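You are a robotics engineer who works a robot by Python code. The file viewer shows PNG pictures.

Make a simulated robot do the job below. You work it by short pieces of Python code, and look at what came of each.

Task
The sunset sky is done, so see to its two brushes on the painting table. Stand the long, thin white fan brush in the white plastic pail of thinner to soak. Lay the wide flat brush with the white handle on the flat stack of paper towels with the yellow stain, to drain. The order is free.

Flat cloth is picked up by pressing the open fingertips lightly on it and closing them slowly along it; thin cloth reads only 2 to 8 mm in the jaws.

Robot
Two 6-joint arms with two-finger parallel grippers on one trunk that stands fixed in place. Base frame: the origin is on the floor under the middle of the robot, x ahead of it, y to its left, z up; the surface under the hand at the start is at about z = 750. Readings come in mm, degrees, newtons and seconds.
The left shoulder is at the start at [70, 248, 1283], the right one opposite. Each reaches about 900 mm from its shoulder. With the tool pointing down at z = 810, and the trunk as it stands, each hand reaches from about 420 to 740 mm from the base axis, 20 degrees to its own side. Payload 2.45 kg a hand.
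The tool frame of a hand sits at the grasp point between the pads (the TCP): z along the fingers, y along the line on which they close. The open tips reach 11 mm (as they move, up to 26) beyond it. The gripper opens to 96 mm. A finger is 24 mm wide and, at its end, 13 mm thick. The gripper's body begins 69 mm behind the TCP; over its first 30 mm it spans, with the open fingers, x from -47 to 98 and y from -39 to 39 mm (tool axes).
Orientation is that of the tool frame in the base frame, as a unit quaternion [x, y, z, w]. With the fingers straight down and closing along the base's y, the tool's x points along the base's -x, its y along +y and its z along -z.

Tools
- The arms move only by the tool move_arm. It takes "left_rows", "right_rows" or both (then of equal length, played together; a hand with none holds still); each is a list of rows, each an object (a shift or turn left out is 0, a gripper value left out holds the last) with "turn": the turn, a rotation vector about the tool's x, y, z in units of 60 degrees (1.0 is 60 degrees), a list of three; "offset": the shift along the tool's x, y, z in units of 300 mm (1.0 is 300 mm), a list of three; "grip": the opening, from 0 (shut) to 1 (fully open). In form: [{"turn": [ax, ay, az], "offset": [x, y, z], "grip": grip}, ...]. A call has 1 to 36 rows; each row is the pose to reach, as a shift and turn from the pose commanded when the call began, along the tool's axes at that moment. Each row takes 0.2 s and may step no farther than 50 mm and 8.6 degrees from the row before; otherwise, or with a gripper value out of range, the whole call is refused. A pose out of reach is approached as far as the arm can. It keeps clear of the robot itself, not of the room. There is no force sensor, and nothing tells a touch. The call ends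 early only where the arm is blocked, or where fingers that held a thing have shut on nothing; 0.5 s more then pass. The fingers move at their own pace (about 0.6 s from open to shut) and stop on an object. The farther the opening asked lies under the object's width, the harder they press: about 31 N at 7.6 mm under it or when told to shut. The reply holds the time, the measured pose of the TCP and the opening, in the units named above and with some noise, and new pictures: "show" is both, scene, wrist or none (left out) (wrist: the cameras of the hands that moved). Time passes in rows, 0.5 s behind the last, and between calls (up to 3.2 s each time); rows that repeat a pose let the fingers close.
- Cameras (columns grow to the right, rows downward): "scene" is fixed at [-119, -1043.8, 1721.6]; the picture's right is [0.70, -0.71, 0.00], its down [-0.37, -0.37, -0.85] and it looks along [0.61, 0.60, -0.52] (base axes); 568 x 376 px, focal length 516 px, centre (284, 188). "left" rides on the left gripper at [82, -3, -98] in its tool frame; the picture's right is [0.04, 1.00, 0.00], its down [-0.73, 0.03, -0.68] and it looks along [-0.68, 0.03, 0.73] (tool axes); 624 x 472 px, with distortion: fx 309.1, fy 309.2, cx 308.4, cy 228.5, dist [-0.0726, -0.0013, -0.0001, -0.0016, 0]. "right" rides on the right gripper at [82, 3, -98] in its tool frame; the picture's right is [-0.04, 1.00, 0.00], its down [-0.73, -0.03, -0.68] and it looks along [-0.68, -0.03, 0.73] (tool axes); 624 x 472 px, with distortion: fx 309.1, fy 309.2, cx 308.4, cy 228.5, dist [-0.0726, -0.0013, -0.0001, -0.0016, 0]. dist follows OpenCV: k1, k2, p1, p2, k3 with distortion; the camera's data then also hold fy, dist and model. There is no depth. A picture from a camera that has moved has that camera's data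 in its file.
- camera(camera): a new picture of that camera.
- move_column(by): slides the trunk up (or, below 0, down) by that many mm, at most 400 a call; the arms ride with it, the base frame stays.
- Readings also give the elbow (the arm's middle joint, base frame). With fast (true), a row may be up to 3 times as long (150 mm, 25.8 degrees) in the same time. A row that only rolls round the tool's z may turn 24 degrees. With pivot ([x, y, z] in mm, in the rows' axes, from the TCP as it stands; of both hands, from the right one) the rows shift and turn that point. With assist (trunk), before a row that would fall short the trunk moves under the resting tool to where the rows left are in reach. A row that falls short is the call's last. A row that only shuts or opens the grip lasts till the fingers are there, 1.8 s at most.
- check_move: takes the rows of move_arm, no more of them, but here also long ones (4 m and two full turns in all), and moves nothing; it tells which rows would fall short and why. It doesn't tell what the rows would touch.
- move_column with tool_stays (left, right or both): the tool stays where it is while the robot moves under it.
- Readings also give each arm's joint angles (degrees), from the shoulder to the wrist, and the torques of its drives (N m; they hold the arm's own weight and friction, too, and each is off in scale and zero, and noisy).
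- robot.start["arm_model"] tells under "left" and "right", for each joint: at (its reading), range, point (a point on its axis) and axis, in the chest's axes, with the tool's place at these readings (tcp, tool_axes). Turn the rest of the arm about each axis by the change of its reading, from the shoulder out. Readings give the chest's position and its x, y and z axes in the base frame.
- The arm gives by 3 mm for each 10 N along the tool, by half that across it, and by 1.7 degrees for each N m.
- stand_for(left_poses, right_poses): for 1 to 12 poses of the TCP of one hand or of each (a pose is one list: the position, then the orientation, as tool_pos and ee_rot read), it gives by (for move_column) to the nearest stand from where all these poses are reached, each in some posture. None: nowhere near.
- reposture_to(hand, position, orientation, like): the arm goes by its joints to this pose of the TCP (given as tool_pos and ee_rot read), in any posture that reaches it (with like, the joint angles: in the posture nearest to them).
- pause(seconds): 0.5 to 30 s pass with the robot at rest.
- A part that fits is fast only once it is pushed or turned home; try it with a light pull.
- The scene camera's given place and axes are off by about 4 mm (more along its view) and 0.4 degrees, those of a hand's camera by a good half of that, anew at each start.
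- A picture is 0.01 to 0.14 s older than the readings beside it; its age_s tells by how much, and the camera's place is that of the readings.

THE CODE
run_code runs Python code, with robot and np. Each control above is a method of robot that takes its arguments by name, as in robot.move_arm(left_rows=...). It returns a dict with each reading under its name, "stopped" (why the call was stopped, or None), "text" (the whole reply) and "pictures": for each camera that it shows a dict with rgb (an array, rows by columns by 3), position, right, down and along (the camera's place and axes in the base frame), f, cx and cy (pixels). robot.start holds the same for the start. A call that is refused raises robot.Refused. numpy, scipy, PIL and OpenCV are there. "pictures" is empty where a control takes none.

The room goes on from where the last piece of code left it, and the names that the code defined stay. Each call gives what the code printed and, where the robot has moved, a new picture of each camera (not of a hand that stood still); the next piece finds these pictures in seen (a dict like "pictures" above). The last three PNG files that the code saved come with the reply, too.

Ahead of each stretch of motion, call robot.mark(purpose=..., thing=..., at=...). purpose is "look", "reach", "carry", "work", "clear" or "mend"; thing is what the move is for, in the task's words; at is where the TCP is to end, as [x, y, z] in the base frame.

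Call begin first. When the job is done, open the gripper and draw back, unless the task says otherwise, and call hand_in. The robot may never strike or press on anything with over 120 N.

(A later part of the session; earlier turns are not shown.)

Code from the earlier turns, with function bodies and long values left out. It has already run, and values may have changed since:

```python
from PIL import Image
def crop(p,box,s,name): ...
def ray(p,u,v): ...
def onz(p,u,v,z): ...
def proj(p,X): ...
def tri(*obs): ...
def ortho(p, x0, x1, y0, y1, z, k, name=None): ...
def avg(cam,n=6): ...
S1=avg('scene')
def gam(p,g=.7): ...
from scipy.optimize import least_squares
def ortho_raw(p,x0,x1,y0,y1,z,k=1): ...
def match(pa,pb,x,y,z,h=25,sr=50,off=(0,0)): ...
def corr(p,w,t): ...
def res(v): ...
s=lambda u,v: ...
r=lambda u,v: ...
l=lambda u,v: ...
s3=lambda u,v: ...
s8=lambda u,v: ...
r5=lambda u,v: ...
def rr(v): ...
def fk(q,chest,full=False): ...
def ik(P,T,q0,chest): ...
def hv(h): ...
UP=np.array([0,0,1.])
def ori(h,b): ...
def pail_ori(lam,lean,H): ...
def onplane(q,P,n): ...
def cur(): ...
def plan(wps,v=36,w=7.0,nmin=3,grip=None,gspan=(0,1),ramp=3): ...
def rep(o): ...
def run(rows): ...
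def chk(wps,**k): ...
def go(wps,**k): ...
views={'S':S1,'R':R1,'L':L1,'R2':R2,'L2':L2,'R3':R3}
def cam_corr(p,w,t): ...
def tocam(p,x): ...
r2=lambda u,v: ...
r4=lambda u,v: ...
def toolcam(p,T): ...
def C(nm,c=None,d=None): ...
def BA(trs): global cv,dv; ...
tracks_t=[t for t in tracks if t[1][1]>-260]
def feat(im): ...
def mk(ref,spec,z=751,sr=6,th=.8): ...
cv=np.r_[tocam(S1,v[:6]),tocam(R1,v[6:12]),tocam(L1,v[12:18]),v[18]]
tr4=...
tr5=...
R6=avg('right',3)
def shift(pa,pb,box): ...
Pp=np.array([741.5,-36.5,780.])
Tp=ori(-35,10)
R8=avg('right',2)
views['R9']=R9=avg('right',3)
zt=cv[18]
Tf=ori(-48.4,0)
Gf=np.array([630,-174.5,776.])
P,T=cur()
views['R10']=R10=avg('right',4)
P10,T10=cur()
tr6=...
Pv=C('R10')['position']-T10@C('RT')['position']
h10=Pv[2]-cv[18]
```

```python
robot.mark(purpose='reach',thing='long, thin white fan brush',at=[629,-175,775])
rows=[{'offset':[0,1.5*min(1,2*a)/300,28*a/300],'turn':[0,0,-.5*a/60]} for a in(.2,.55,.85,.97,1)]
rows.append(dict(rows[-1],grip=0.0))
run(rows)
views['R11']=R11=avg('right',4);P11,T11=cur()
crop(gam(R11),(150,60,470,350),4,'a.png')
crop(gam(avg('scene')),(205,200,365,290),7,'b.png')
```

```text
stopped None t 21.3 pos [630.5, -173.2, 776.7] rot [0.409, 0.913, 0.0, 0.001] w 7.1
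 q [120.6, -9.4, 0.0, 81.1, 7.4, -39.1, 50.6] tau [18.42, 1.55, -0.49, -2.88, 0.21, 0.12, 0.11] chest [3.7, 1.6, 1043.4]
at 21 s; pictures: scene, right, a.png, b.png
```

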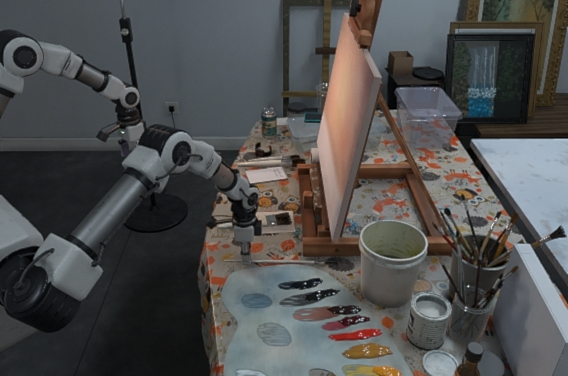

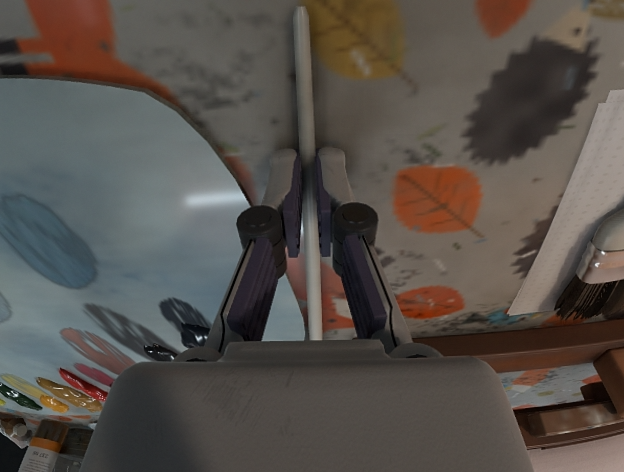

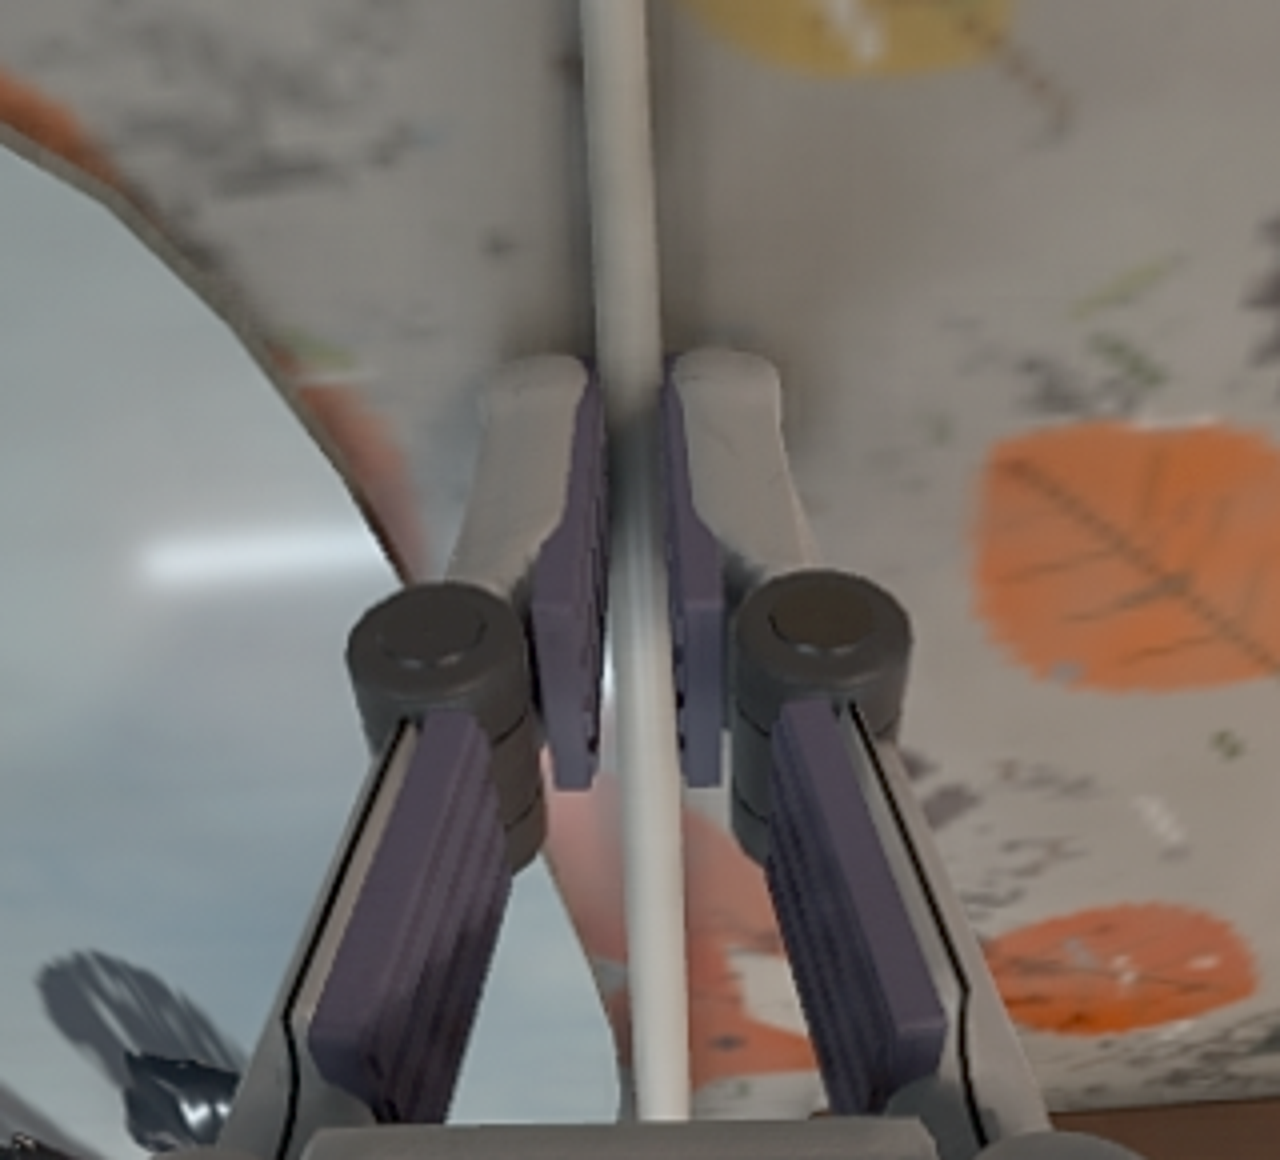

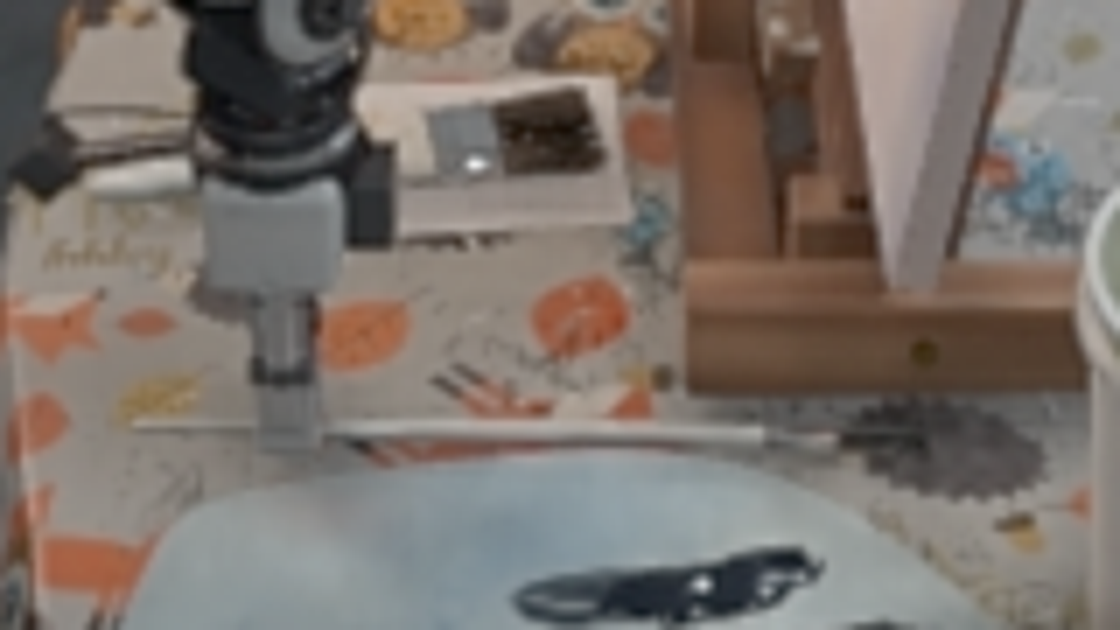

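```python
Sc,Rc,Lc=C('S'),C('R'),C('L')
rim=[r5(266,630),r5(300,565),r5(440,517),r5(580,548),r5(660,605),r5(690,670),r5(660,735),r5(520,778),r5(380,752),r5(300,695),
 s3(479,715),s3(500,678),s3(578,660),s3(650,683),s3(684,728),s3(660,768),s3(590,783),s3(512,760)]
so=least_squares(rr,[800,-520,900,70]);print('rim',so.x,so.fun);pail=so.x
bot=[r5(440,278),r5(480,262),r5(530,257),r5(590,270),r5(640,305),s3(490,880),s3(520,908),s3(570,920),s3(615,908)]
so=least_squares(lambda v:[np.linalg.norm(onz(*q,749)[:2]-v[:2])-v[2] for q in bot],[800,-520,60]);print('bot',so.x)
for q in(s3(605,768),r5(540,562)):
    print('liquid',[(z,round(np.linalg.norm(onz(*q,z)[:2]-pail[:2]))) for z in(800,820,840,860)])
print('canvas corner',tri(s8(975,412),r5(920,450)),'tip',onz(*r5(865,340),754),onz(*s8(1020,585),754))
lam,lean,H=160,18,22
Tin=pail_ori(lam,lean,H);tipT=np.array([-257,1,22.]);pc=np.array([pail[0],pail[1],0])
Pin=pc+15*hv(lam)+757*UP-Tin@tipT;print('Pin',Pin)
robot.mark(purpose='carry',thing='long, thin white fan brush',at=Pin.round().tolist())
go([([627,-174,790],T11),([606,-186,822],T11)],v=20)
R12=avg('right',3);print(shift(R11,R12,(296,9,310,30)))
crop(gam(R12),(150,0,470,350),3,'a.png')
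crop(gam(avg('scene')),(205,200,365,290),7,'b.png')
```

```text
rim [ 816.2 -528.2  918.3   83.5] [ 0.4 -0.3  1.1 -1.8 -2.6 -0.9  1.  -0.3 -1.  -2.4  1.7 -0.7  1.2  1.5
  1.  -0.4  0.3  2.1]
bot [ 813.  -526.4   65.1]
liquid [(800, 93), (820, 69), (840, 46), (860, 29)]
liquid [(800, 77), (820, 54), (840, 33), (860, 17)]
canvas corner (array([ 797. , -349.4,  826. ]), [1.0, 1.0]) tip [ 797.8 -370.3  754. ] [ 803.5 -369.   754. ]
Pin [ 707.3 -503.   996.1]
5 rows: every row is in reach
stopped None t 22.6 pos [605.5, -186.5, 819.7] rot [0.409, 0.913, 0.0, 0.001] w 7.6
 q [128.5, -8.5, 0.0, 89.4, 8.2, -38.9, 48.5] tau [18.55, 2.05, -0.45, -3.95, 0.05, -0.05, 0.15] chest [3.9, 1.5, 1043.4]
(np.float64(-8.0), np.float64(-3.0), np.float32(0.5613459))
at 23 s; pictures: scene, right, a.png, b.png
```

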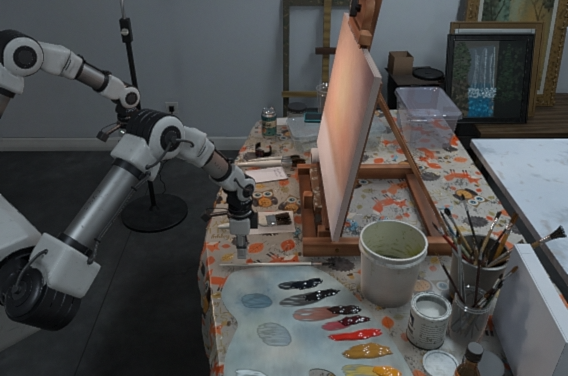

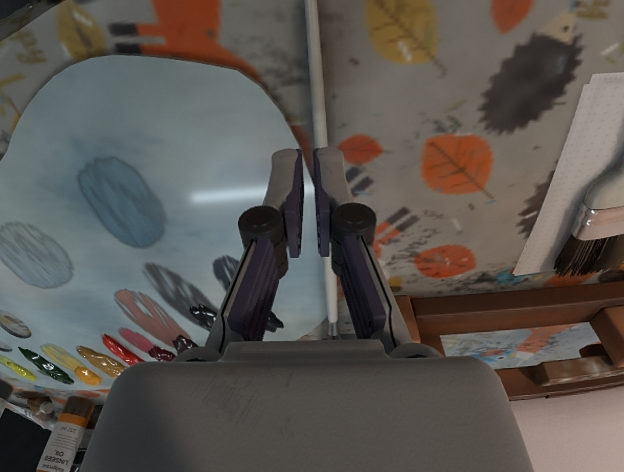

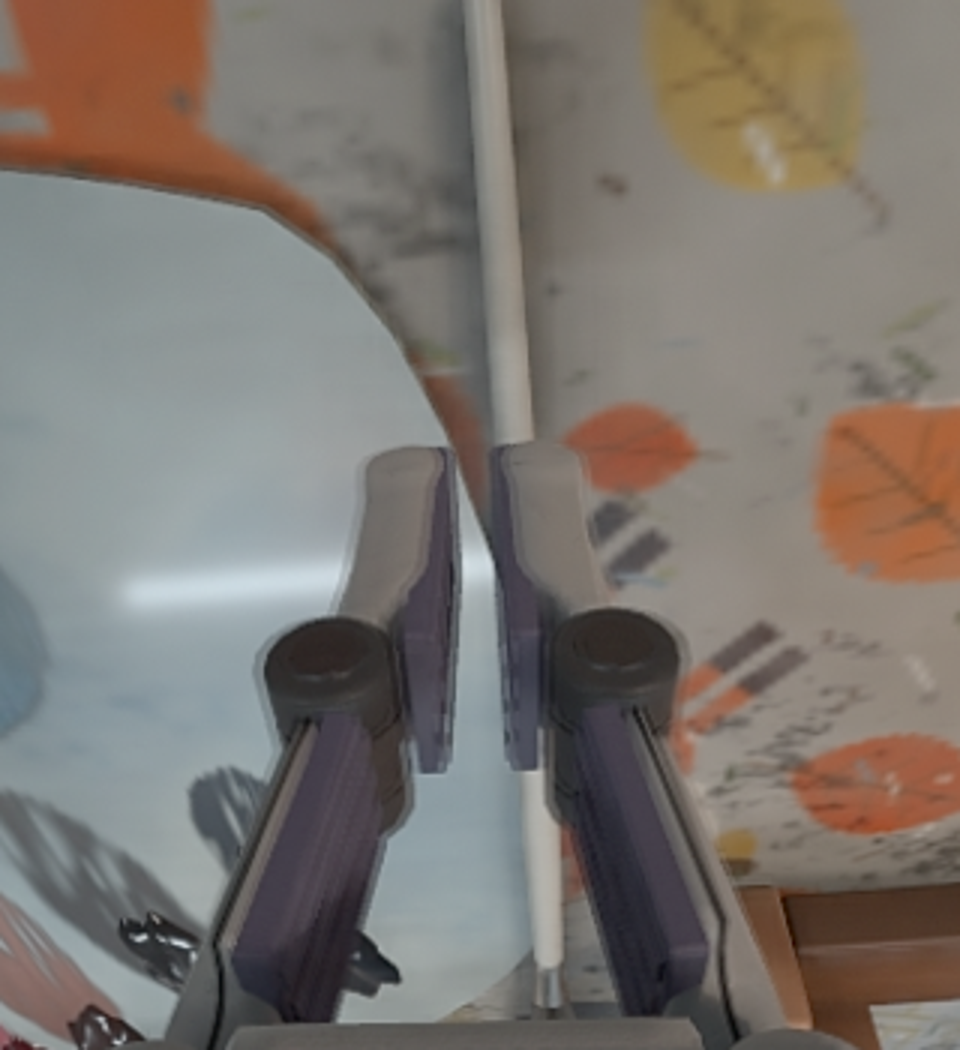

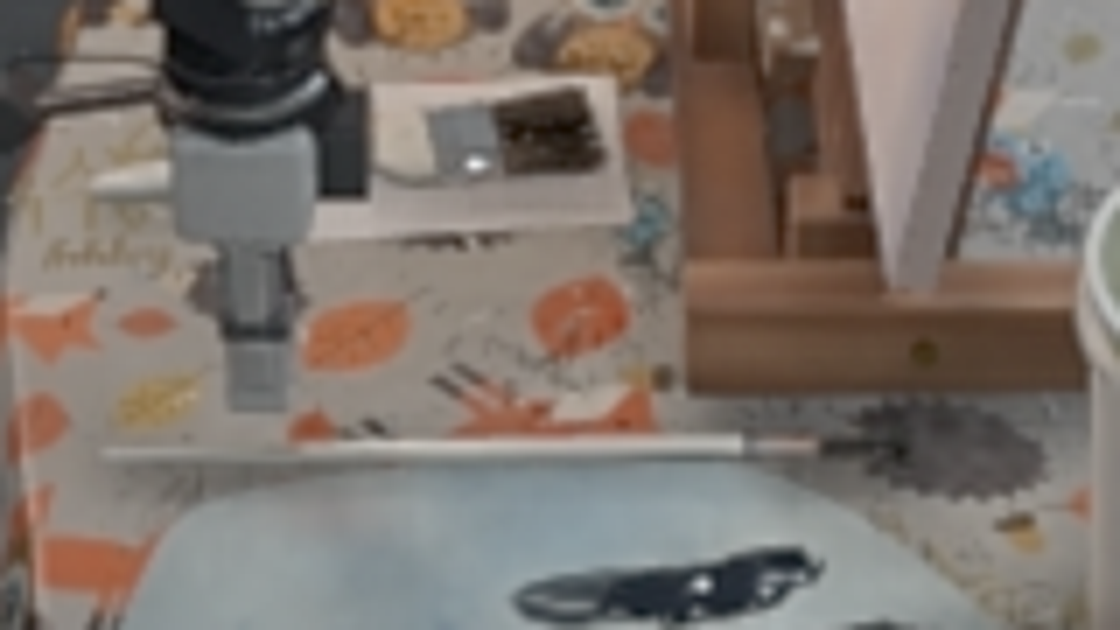

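```python
views['R13']=R13=avg('right',5);P13,T13=cur()
for k in('R5','R7','R9'): views.pop(k,None)
tr7=mk('R10',[(672,-68,9,'R11 R13'),(692,-76,10,'R11 R13'),(618,-117,7,'R11 R13'),(690,-145,24,'R11 R13'),(762,-200,12,'R11 R13'),(515,-200,10,'R11 R13'),(662,-105,12,'R11 R13'),(530,-315,30,'R11 R13')][:-1],z=748,th=.85)
BA(tracks_t+tr4+tr5+tr6+tr7)
for nm,T in(('R10',T10),('R11',T11),('R13',T13)):
    Pv=C(nm)['position']-T@C('RT')['position'];print(nm,Pv,Pv[2]-cv[18])
crop(gam(R13),(0,0,624,400),2,'a.png')
zt=cv[18]
ortho(gam(C('R13')),540,800,-370,-90,zt+6,4,'c.png');
crop(gam(R11),(270,130,346,210),12,'b.png')
```

```text
(672, -68) R11 1.00 [-0.1 -0. ] R13 0.99 [-0.5 -1.4]
(692, -76) R11 1.00 [-0.3 -0.2] R13 1.00 [-0.8 -1.2]
(618, -117) R11 0.96 [ 0.  -0.2] R13 0.95 [-0.7 -1.4]
(690, -145) R11 0.98 [-0.4  0.3] R13 0.99 [-0.7 -1.4]
(762, -200) R11 0.96 [-0.3  0.6] R13 0.99 [-0.6 -1.1]
(515, -200) R11 0.99 [0.5 0.3] R13 0.99 [-1.1 -1.9]
(662, -105) R11 1.00 [-0.2  0. ] R13 1.00 [-0.8 -1.2]
[[-0.66  0.41  0.11  2.53  3.07 -1.01]
 [-0.37 -0.07  0.12  0.11  1.95  3.28]
 [-0.16  0.04 -0.04 -0.69  0.46  3.85]] 747.9292828422773 1.0121502242220186 0.19957956597347487 {'R': array([ 0.02, -0.03, -0.04,  0.04, -0.28,  0.24]), 'L': array([-0.03, -0.01, -0.03, -0.08, -0.83, -0.06]), 'R2': array([ 0.01, -0.03,  0.  ,  0.52,  0.07,  0.27]), 'L2': array([ 0.04, -0.01,  0.04,  0.41,  0.63, -0.15]), 'R3': array([-0.02,  0.02, -0.02, -1.17, -0.57, -0.52]), 'R4': array([-0.  ,  0.01,  0.03,  0.23,  0.48,  0.3 ]), 'R10': array([ 0.  ,  0.02,  0.01, -0.64, -0.03,  0.1 ]), 'R11': array([-0.02,  0.02, -0.01, -0.26, -0.15,  0.48]), 'R13': array([ 0.03, -0.04, -0.01,  0.61,  1.08, -0.38])}
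R10 [ 627.5 -175.   802.7] 54.746097077126024
R11 [ 629.8 -172.9  775.7] 27.8050042041815
R13 [ 605.1 -186.6  819.4] 71.44244073387233
at 23 s; pictures: a.png, c.png, b.png
```

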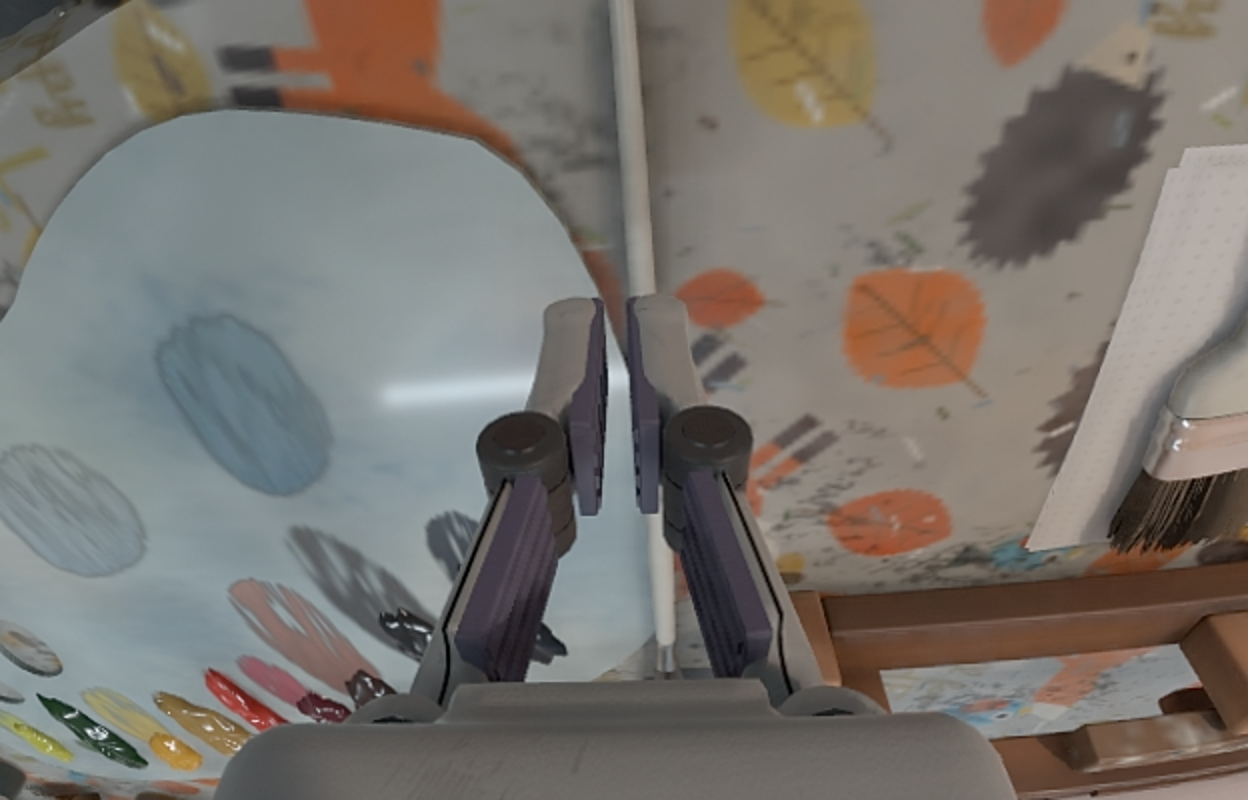

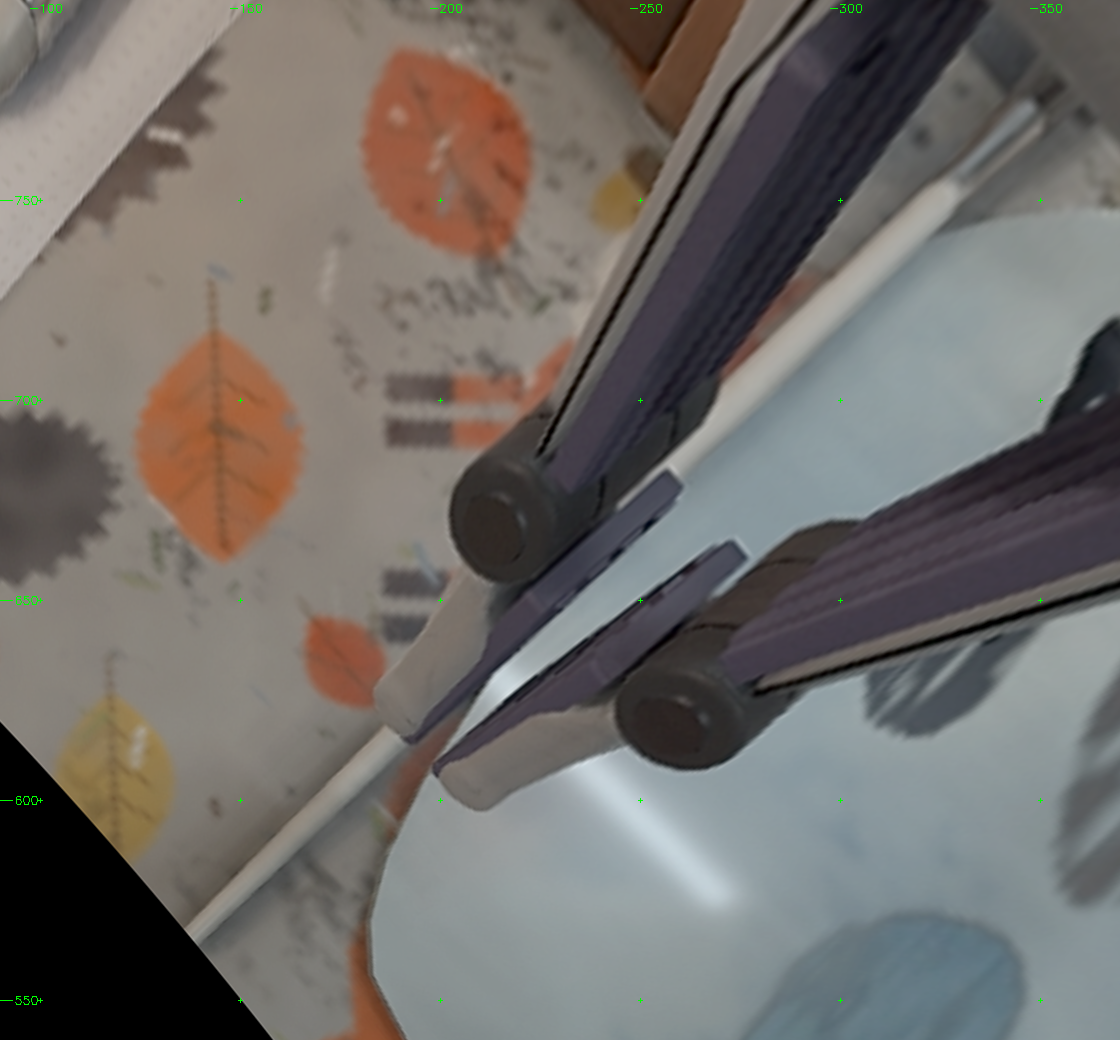

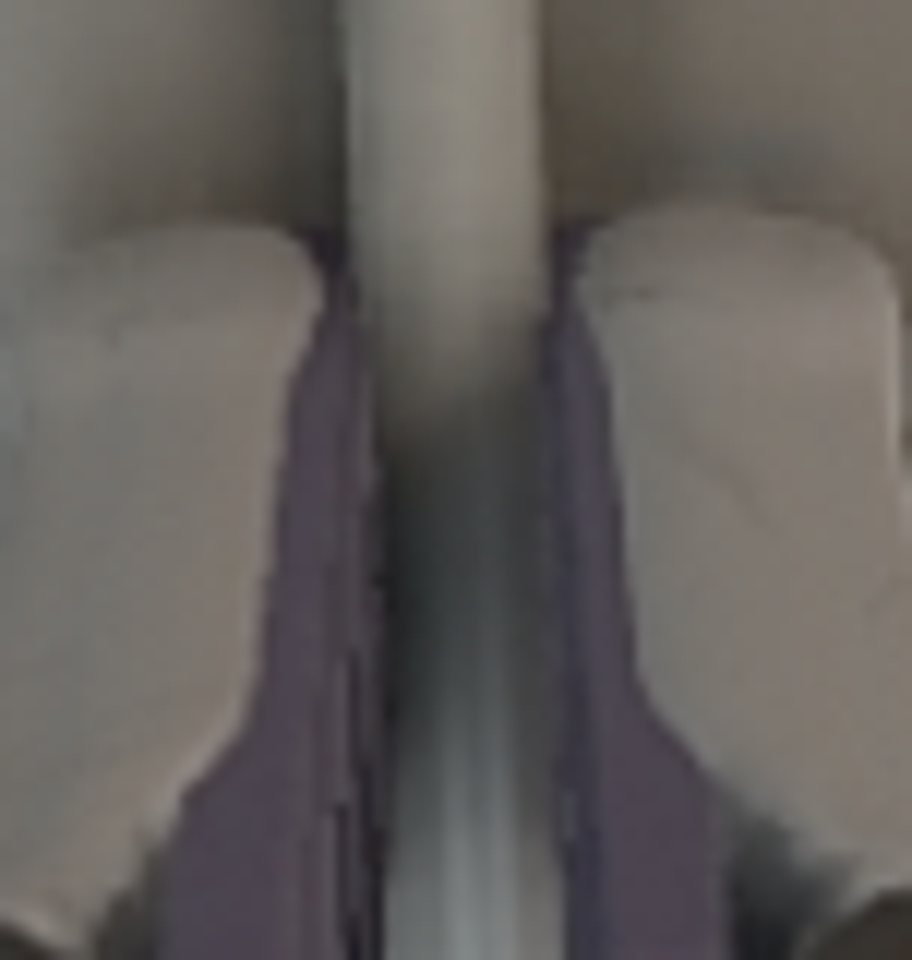

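```python
Tf=ori(-45.8,0)
robot.mark(purpose='mend',thing='long, thin white fan brush',at=[589,-159,774])
go([([589,-159,800],Tf)],v=20,grip=.18,gspan=(0,.01))
views['R14']=R14=avg('right',5);P14,T14=cur();S14=avg('scene',8)
crop(gam(R14),(0,0,624,400),2,'a.png')
crop(gam(S14),(205,200,365,290),7,'b.png')
ortho(gam(C('R14')),540,800,-370,-90,zt+6,4,'c.png');
```

```text
4 rows: every row is in reach
stopped None t 23.8 pos [588.9, -159.8, 800.7] rot [0.39, 0.921, -0.002, 0.002] w 17.0
 q [127.9, -13.1, 0.0, 92.0, 13.1, -35.7, 45.6] tau [18.21, 3.33, -0.43, -3.56, 0.24, -0.06, 0.09] chest [3.9, 1.7, 1043.4]
at 24 s; pictures: scene, right, a.png, b.png, c.png
```

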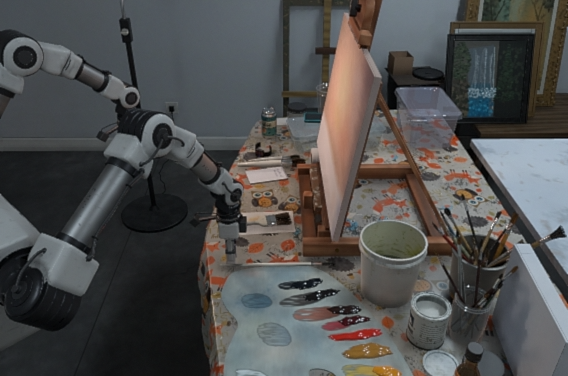

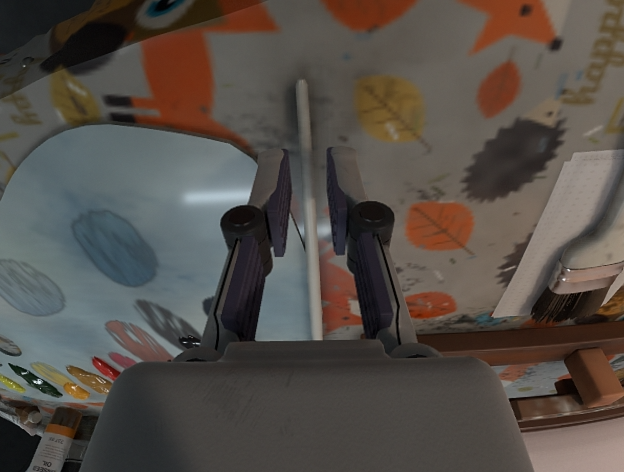

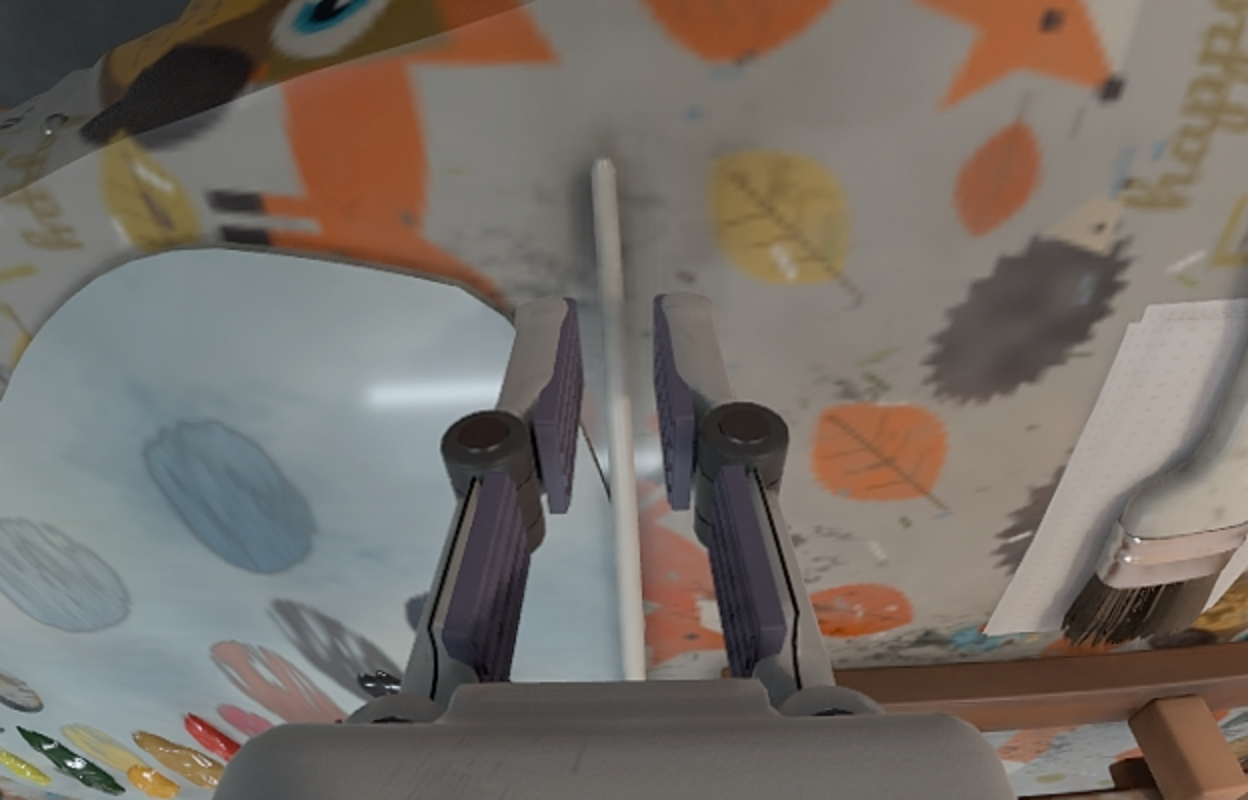

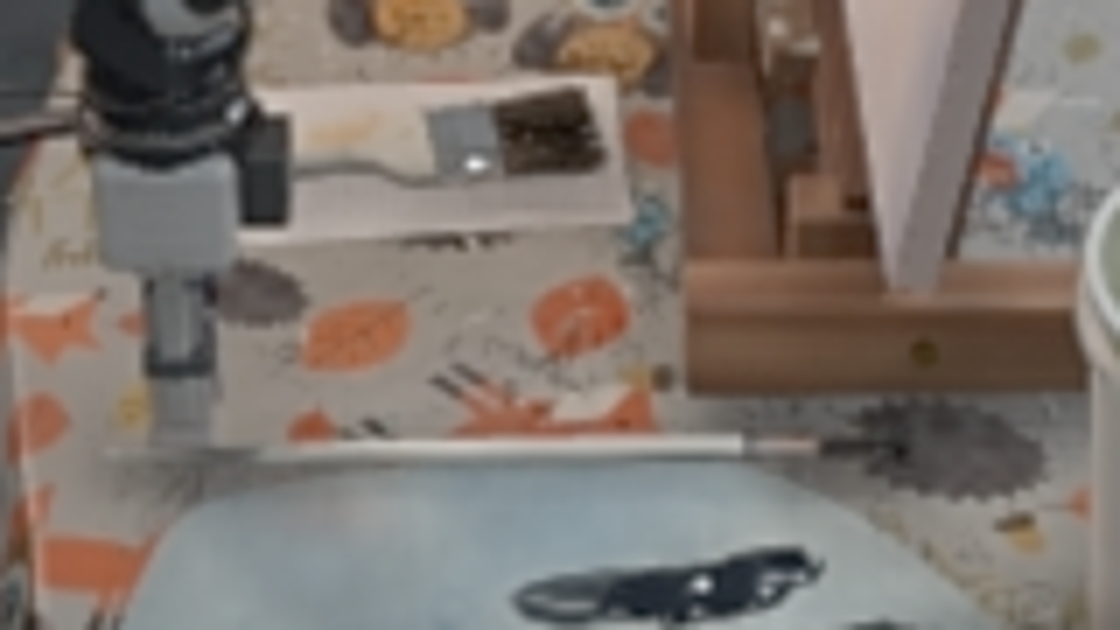

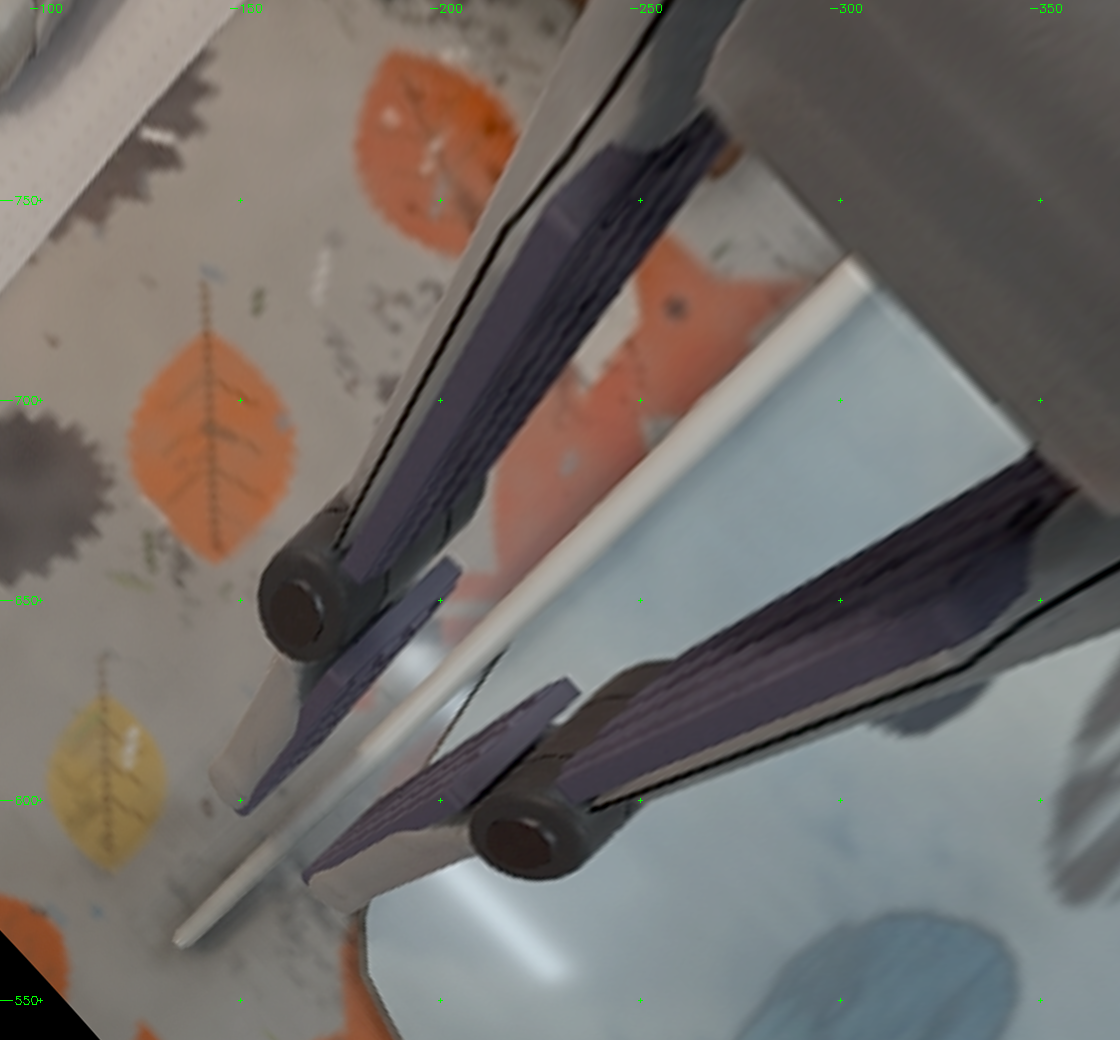

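```python
tr8=mk('R10',[(672,-68,9,'R14'),(692,-76,10,'R14'),(618,-117,7,'R14'),(690,-145,24,'R14'),(762,-200,12,'R14'),(515,-200,10,'R14'),(662,-105,12,'R14')],z=748,th=.85)
BA(tracks_t+tr4+tr5+tr6+tr7+tr8);zt=cv[18]
Pv=C('R14')['position']-T14@C('RT')['position'];h14=Pv[2]-zt;print(Pv,h14)
def linefit(p,cols,rc):
    out=[]
    for c in cols:
        g=p['rgb'][rc-4:rc+5,c-2:c+3].astype(float).min(2).mean(1);i=g.argmax()
        if 0<i<8: out.append((c,rc-4+i+.5*(g[i-1]-g[i+1])/(g[i-1]-2*g[i]+g[i+1])))
    return out
def heights(Sp,cam,pts,cols,rc):
    A=onz(cam,*pts[0],zt+6);B=onz(cam,*pts[1],zt+6);nn=np.cross(A-cam['position'],B-cam['position'])
    for c,rw in linefit(Sp,cols,rc):
        X=onplane((C('S'),c,rw),A,nn);print('  ',c,round(rw,2),X[:2],round(X[2]-zt,1))
print('before');heights(S1,C('R10'),[(304,10),(320.3,330)],[232,238,244,256,270,285,300,310],261)
print('now');heights(S14,C('R14'),[(301.7,90),(317,335)],[224,244,250,256,270,285,300,308],263)
print('brush in tool',[onz(C('RT'),a[0]/2-.25,a[1]/2-.25,h14-7) for a in[(603,158),(610,280),(621,420),(634,670)]])
# palette edge from the unobstructed earlier picture
for a in[(412,182),(463,235),(490,275),(509,310)]:
    X=onz(C('R10'),a[0]/2,a[1]/2,zt+1);print('palette edge',X,T14.T@(X-Pv))
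```

```text
(672, -68) R14 1.00 [1.2 0.9]
(692, -76) R14 1.00 [1.3 1. ]
(618, -117) R14 0.98 [0.9 0.7]
(690, -145) R14 0.93 [2.4 1.3]
(762, -200) R14 0.98 [1.  0.9]
(515, -200) R14 0.99 [1.2 0.8]
(662, -105) R14 1.00 [1.  0.8]
[[-0.65  0.41  0.12  2.51  3.07 -1.02]
 [-0.37 -0.07  0.13  0.12  1.94  3.37]
 [-0.17  0.05 -0.04 -0.62  0.54  3.95]] 747.8873233861539 0.9946181882133731 0.19492665699303302 {'R': array([ 0.02, -0.03, -0.04,  0.08, -0.24,  0.25]), 'L': array([-0.03, -0.01, -0.03, -0.08, -0.83, -0.05]), 'R2': array([ 0.01, -0.03,  0.01,  0.58,  0.12,  0.31]), 'L2': array([ 0.04, -0.02,  0.04,  0.43,  0.65, -0.15]), 'R3': array([-0.01,  0.02, -0.01, -1.02, -0.48, -0.5 ]), 'R4': array([-0.  ,  0.01,  0.04,  0.37,  0.58,  0.32]), 'R10': array([ 0.01,  0.01,  0.02, -0.48,  0.08,  0.09]), 'R11': array([-0.01,  0.02, -0.01, -0.09, -0.03,  0.49]), 'R13': array([ 0.03, -0.04, -0.  ,  0.78,  1.21, -0.38]), 'R14': array([-0.02,  0.03, -0.04, -0.79, -0.59, -0.09])}
[ 589.  -158.2  800.4] 52.55602162209766
before
   232 260.14 [ 602.6 -145. ] 5.2
   238 260.22 [ 614.1 -157.9] 5.5
   244 260.14 [ 625.7 -170.8] 6.3
   256 260.63 [ 648.7 -196.5] 5.7
   270 260.72 [ 675.6 -226.4] 6.7
   285 261.0 [ 704.3 -258.5] 7.1
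   300 261.24 [ 733.  -290.4] 7.6
   310 261.93 [ 752.1 -311.8] 6.1
now
   224 263.81 [ 573.1 -144.7] 9.3
   244 264.09 [ 612.7 -185.2] 8.1
   250 263.81 [ 624.7 -197.3] 9.0
   256 263.22 [ 636.7 -209.4] 11.1
   270 263.29 [ 664.5 -237.8] 10.6
   285 263.22 [ 694.3 -268.1] 10.7
   300 262.92 [ 724.1 -298.5] 11.6
   308 262.92 [ 740.  -314.7] 11.5
brush in tool [array([35.3, -1.5, 45.6]), array([ 5.9, -1.4, 45.6]), array([-39.5,  -0.4,  45.6]), array([-192. ,    0. ,   45.6])]
palette edge [ 572.3 -184.5  748.9] [ -7.  -30.2  51.7]
palette edge [ 588.7 -188.5  748.9] [-21.3 -21.3  51.7]
palette edge [ 599.8 -193.8  748.9] [-32.8 -16.9  51.8]
palette edge [ 609.3 -199.5  748.9] [-43.5 -14.   51.8]
at 24 s; pictures: none, as the robot has not moved
```

```python
robot.mark(purpose='mend',thing='long, thin white fan brush',at=[590,-160,774])
rows=[{'offset':[-2*min(1,2*a)/300,-.6*min(1,2*a)/300,27*a/300]} for a in(.2,.55,.82,.95,1)]
rows.append(dict(rows[-1],grip=0.0))
run(rows)
views['R15']=R15=avg('right',4);P15,T15=cur()
tr9=mk('R10',[(672,-68,9,'R15'),(692,-76,10,'R15'),(618,-117,7,'R15'),(690,-145,24,'R15'),(762,-200,12,'R15'),(515,-200,10,'R15'),(662,-105,12,'R15')],z=748,th=.85)
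BA(tracks_t+tr4+tr5+tr6+tr7+tr8+tr9);zt=cv[18]
Pv=C('R15')['position']-T15@C('RT')['position'];print(Pv,Pv[2]-zt)
crop(gam(R15),(150,30,470,350),3,'a.png')
crop(gam(R15),(270,130,346,210),12,'b.png')
crop(gam(avg('scene')),(205,200,365,290),7,'c.png')
```

```text
stopped None t 25.4 pos [589.8, -161.7, 776.0] rot [0.387, 0.922, -0.003, 0.0] w 6.3
 q [124.8, -12.6, 0.0, 91.3, 12.6, -33.3, 45.3] tau [17.18, 1.66, -0.38, -1.94, 0.2, -0.25, 0.06] chest [3.8, 1.6, 1043.5]
(672, -68) R15 0.99 [ 1.2 -0.2]
(692, -76) R15 1.00 [ 1.2 -0.1]
(618, -117) R15 0.96 [ 0.6 -0.5]
(690, -145) R15 0.99 [ 0.9 -0.5]
(762, -200) R15 0.86 [ 0.8 -0.6]
(515, -200) R15 0.98 [ 0.  -0.9]
(662, -105) R15 1.00 [ 0.9 -0.3]
[[-0.65  0.41  0.11  2.55  3.02 -0.98]
 [-0.4  -0.08  0.11  0.15  1.86  3.37]
 [-0.18  0.04 -0.04 -0.73  0.53  3.97]] 747.9817296424189 0.9834737523228271 0.17950335109100427 {'R': array([ 0.02, -0.03, -0.03,  0.04, -0.22,  0.25]), 'L': array([-0.03, -0.01, -0.03, -0.08, -0.84, -0.07]), 'R2': array([ 0.01, -0.03,  0.  ,  0.61,  0.12,  0.31]), 'L2': array([ 0.04, -0.02,  0.04,  0.43,  0.63, -0.14]), 'R3': array([-0.01,  0.02, -0.01, -1.01, -0.52, -0.43]), 'R4': array([-0.  ,  0.  ,  0.04,  0.41,  0.51,  0.41]), 'R10': array([ 0.01,  0.02,  0.02, -0.41,  0.01,  0.22]), 'R11': array([-0.01,  0.02, -0.01, -0.03, -0.09,  0.6 ]), 'R13': array([ 0.03, -0.05, -0.  ,  0.83,  1.17, -0.27]), 'R14': array([-0.02,  0.03, -0.04, -0.74, -0.65,  0.01]), 'R15': array([-0.01,  0.  ,  0.01, -0.17,  0.26, -0.6 ])}
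[ 589.9 -160.7  775.5] 27.525930559052995
at 25 s; pictures: scene, right, a.png, b.png, c.png
```

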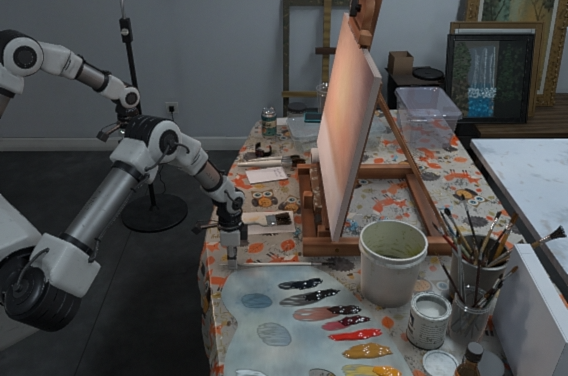

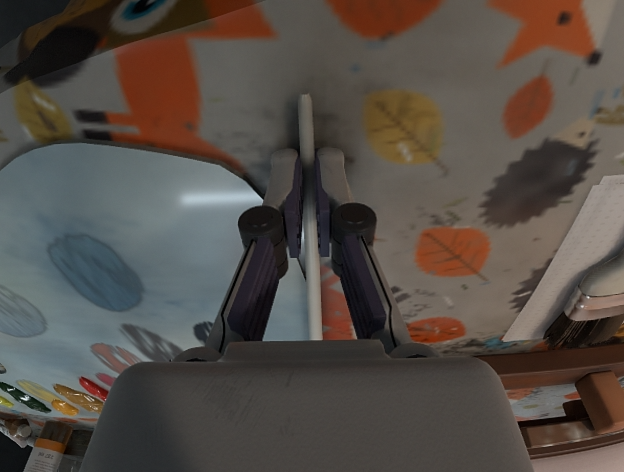

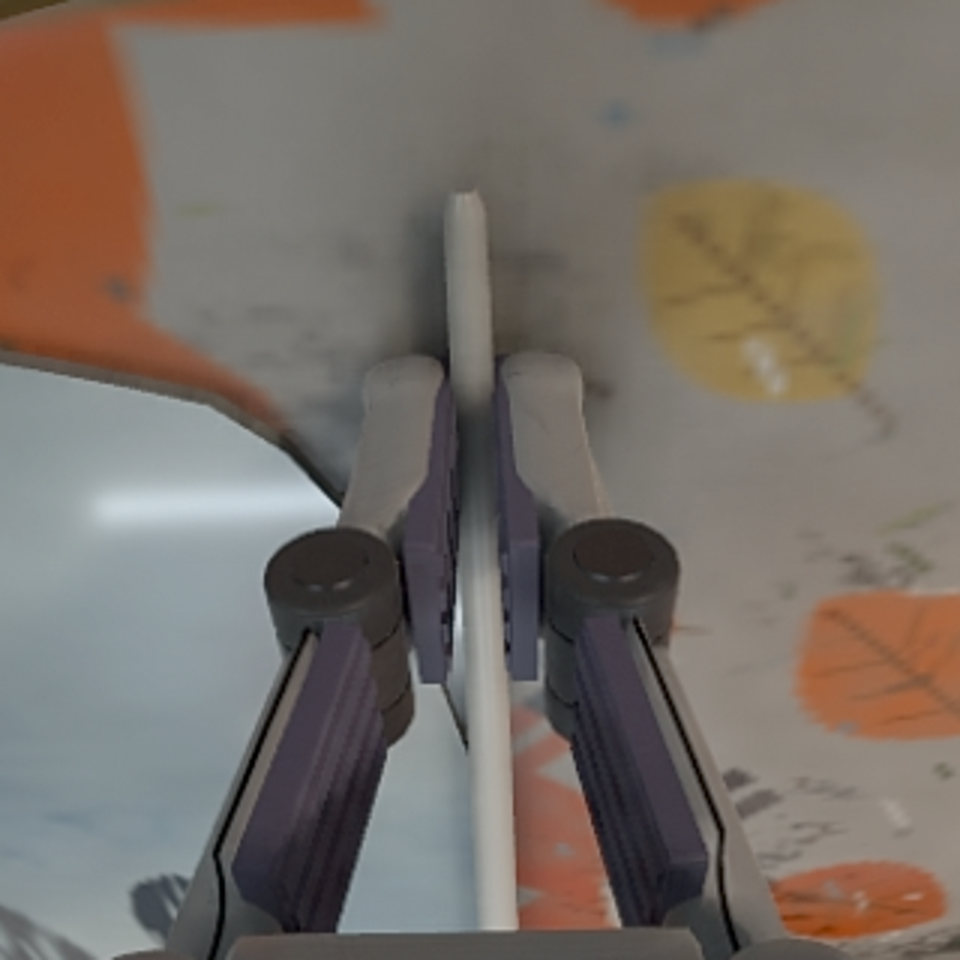

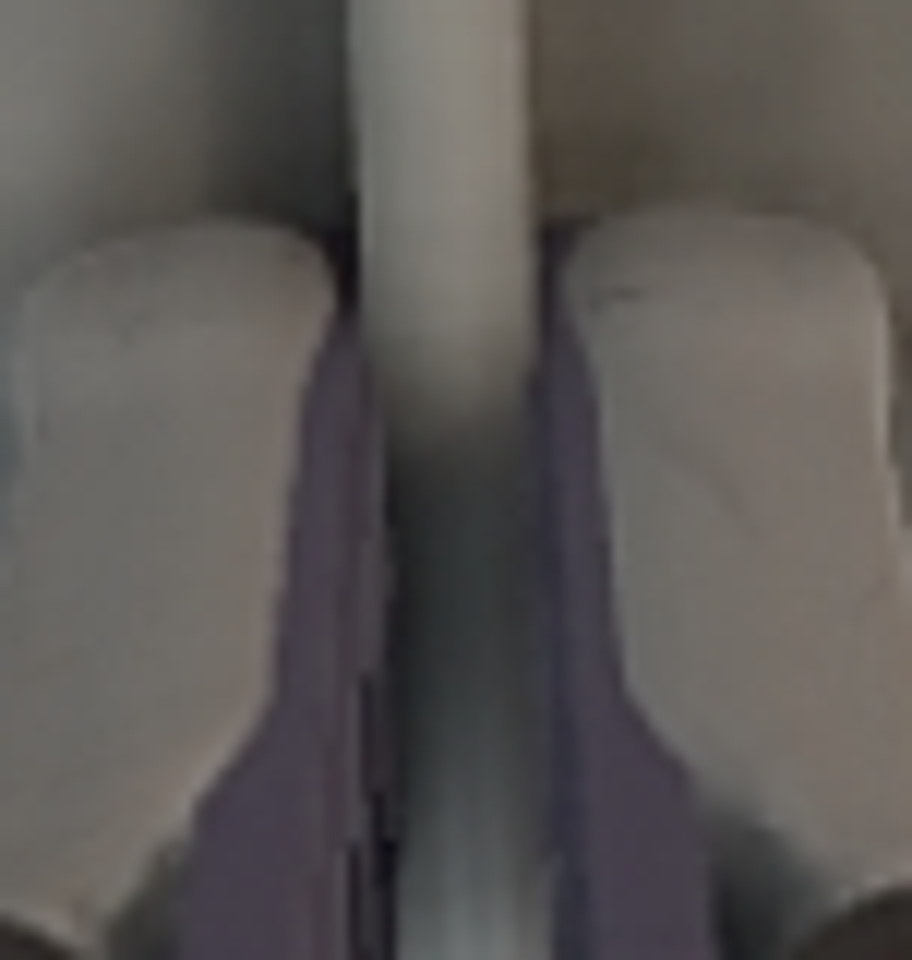

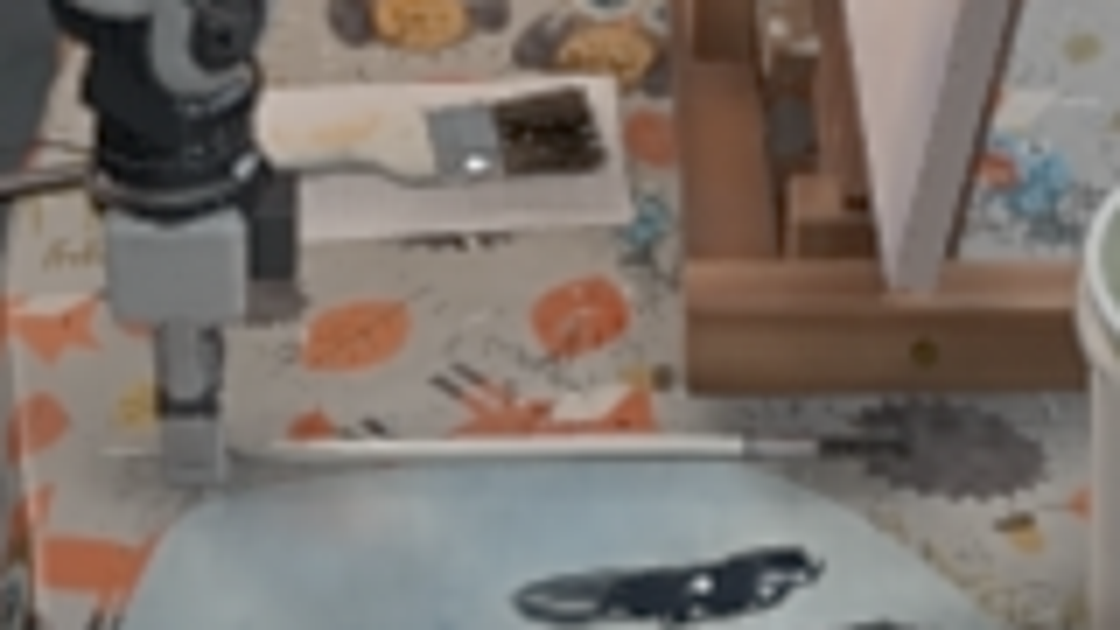

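```python
tipT=np.array([-286,0,19.]);Pin=pc+15*hv(lam)+757*UP-Tin@tipT
robot.mark(purpose='carry',thing='long, thin white fan brush',at=Pin.round().tolist())
run([{'offset':[0,0,-a/300]} for a in(3,9,17,23,25)])
views['R16']=R16=avg('right',4);S16=avg('scene',8)
def endpos(p):
    g=p['rgb'].astype(float).mean(2);col=g[70:125,303:308].mean(1);d=np.diff(col);i=d.argmax()
    return round(70+i+.5+.5*(d[i-1]-d[i+1])/(d[i-1]-2*d[i]+d[i+1]),2)
print(endpos(R15),endpos(R16))
def side(ps,box,s,name):
    Image.fromarray(np.hstack([np.array(Image.fromarray(gam(p)['rgb']).crop(box).resize(((box[2]-box[0])*s,(box[3]-box[1])*s),Image.BICUBIC)) for p in ps])).save(name)
side([R15,R16],(260,70,360,345),4,'a.png')
crop(gam(S16),(205,200,365,290),7,'c.png')
heights(S16,C('R16'),[(305,100),(315.5,335)],[244,250,256,270,285,300,308],258)
```

```text
stopped None t 26.7 pos [589.0, -160.2, 799.3] rot [0.386, 0.923, -0.004, 0.0] w 6.3
 q [127.6, -12.9, 0.0, 91.8, 13.0, -35.8, 45.2] tau [18.09, 2.36, -0.42, -3.56, 0.02, -0.04, 0.15] chest [3.9, 1.6, 1043.4]
94.0 94.07
   244 256.99 [ 615.  -184.2] 32.1
   250 257.08 [ 626.8 -196.3] 31.8
   256 257.06 [ 638.6 -208.4] 31.8
   270 256.97 [ 666.2 -236.6] 32.0
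   285 256.39 [ 695.7 -266.7] 34.0
   300 256.29 [ 725.3 -296.9] 34.2
   308 256.29 [ 741.  -313.1] 34.2
at 27 s; pictures: scene, right, a.png, c.png
```

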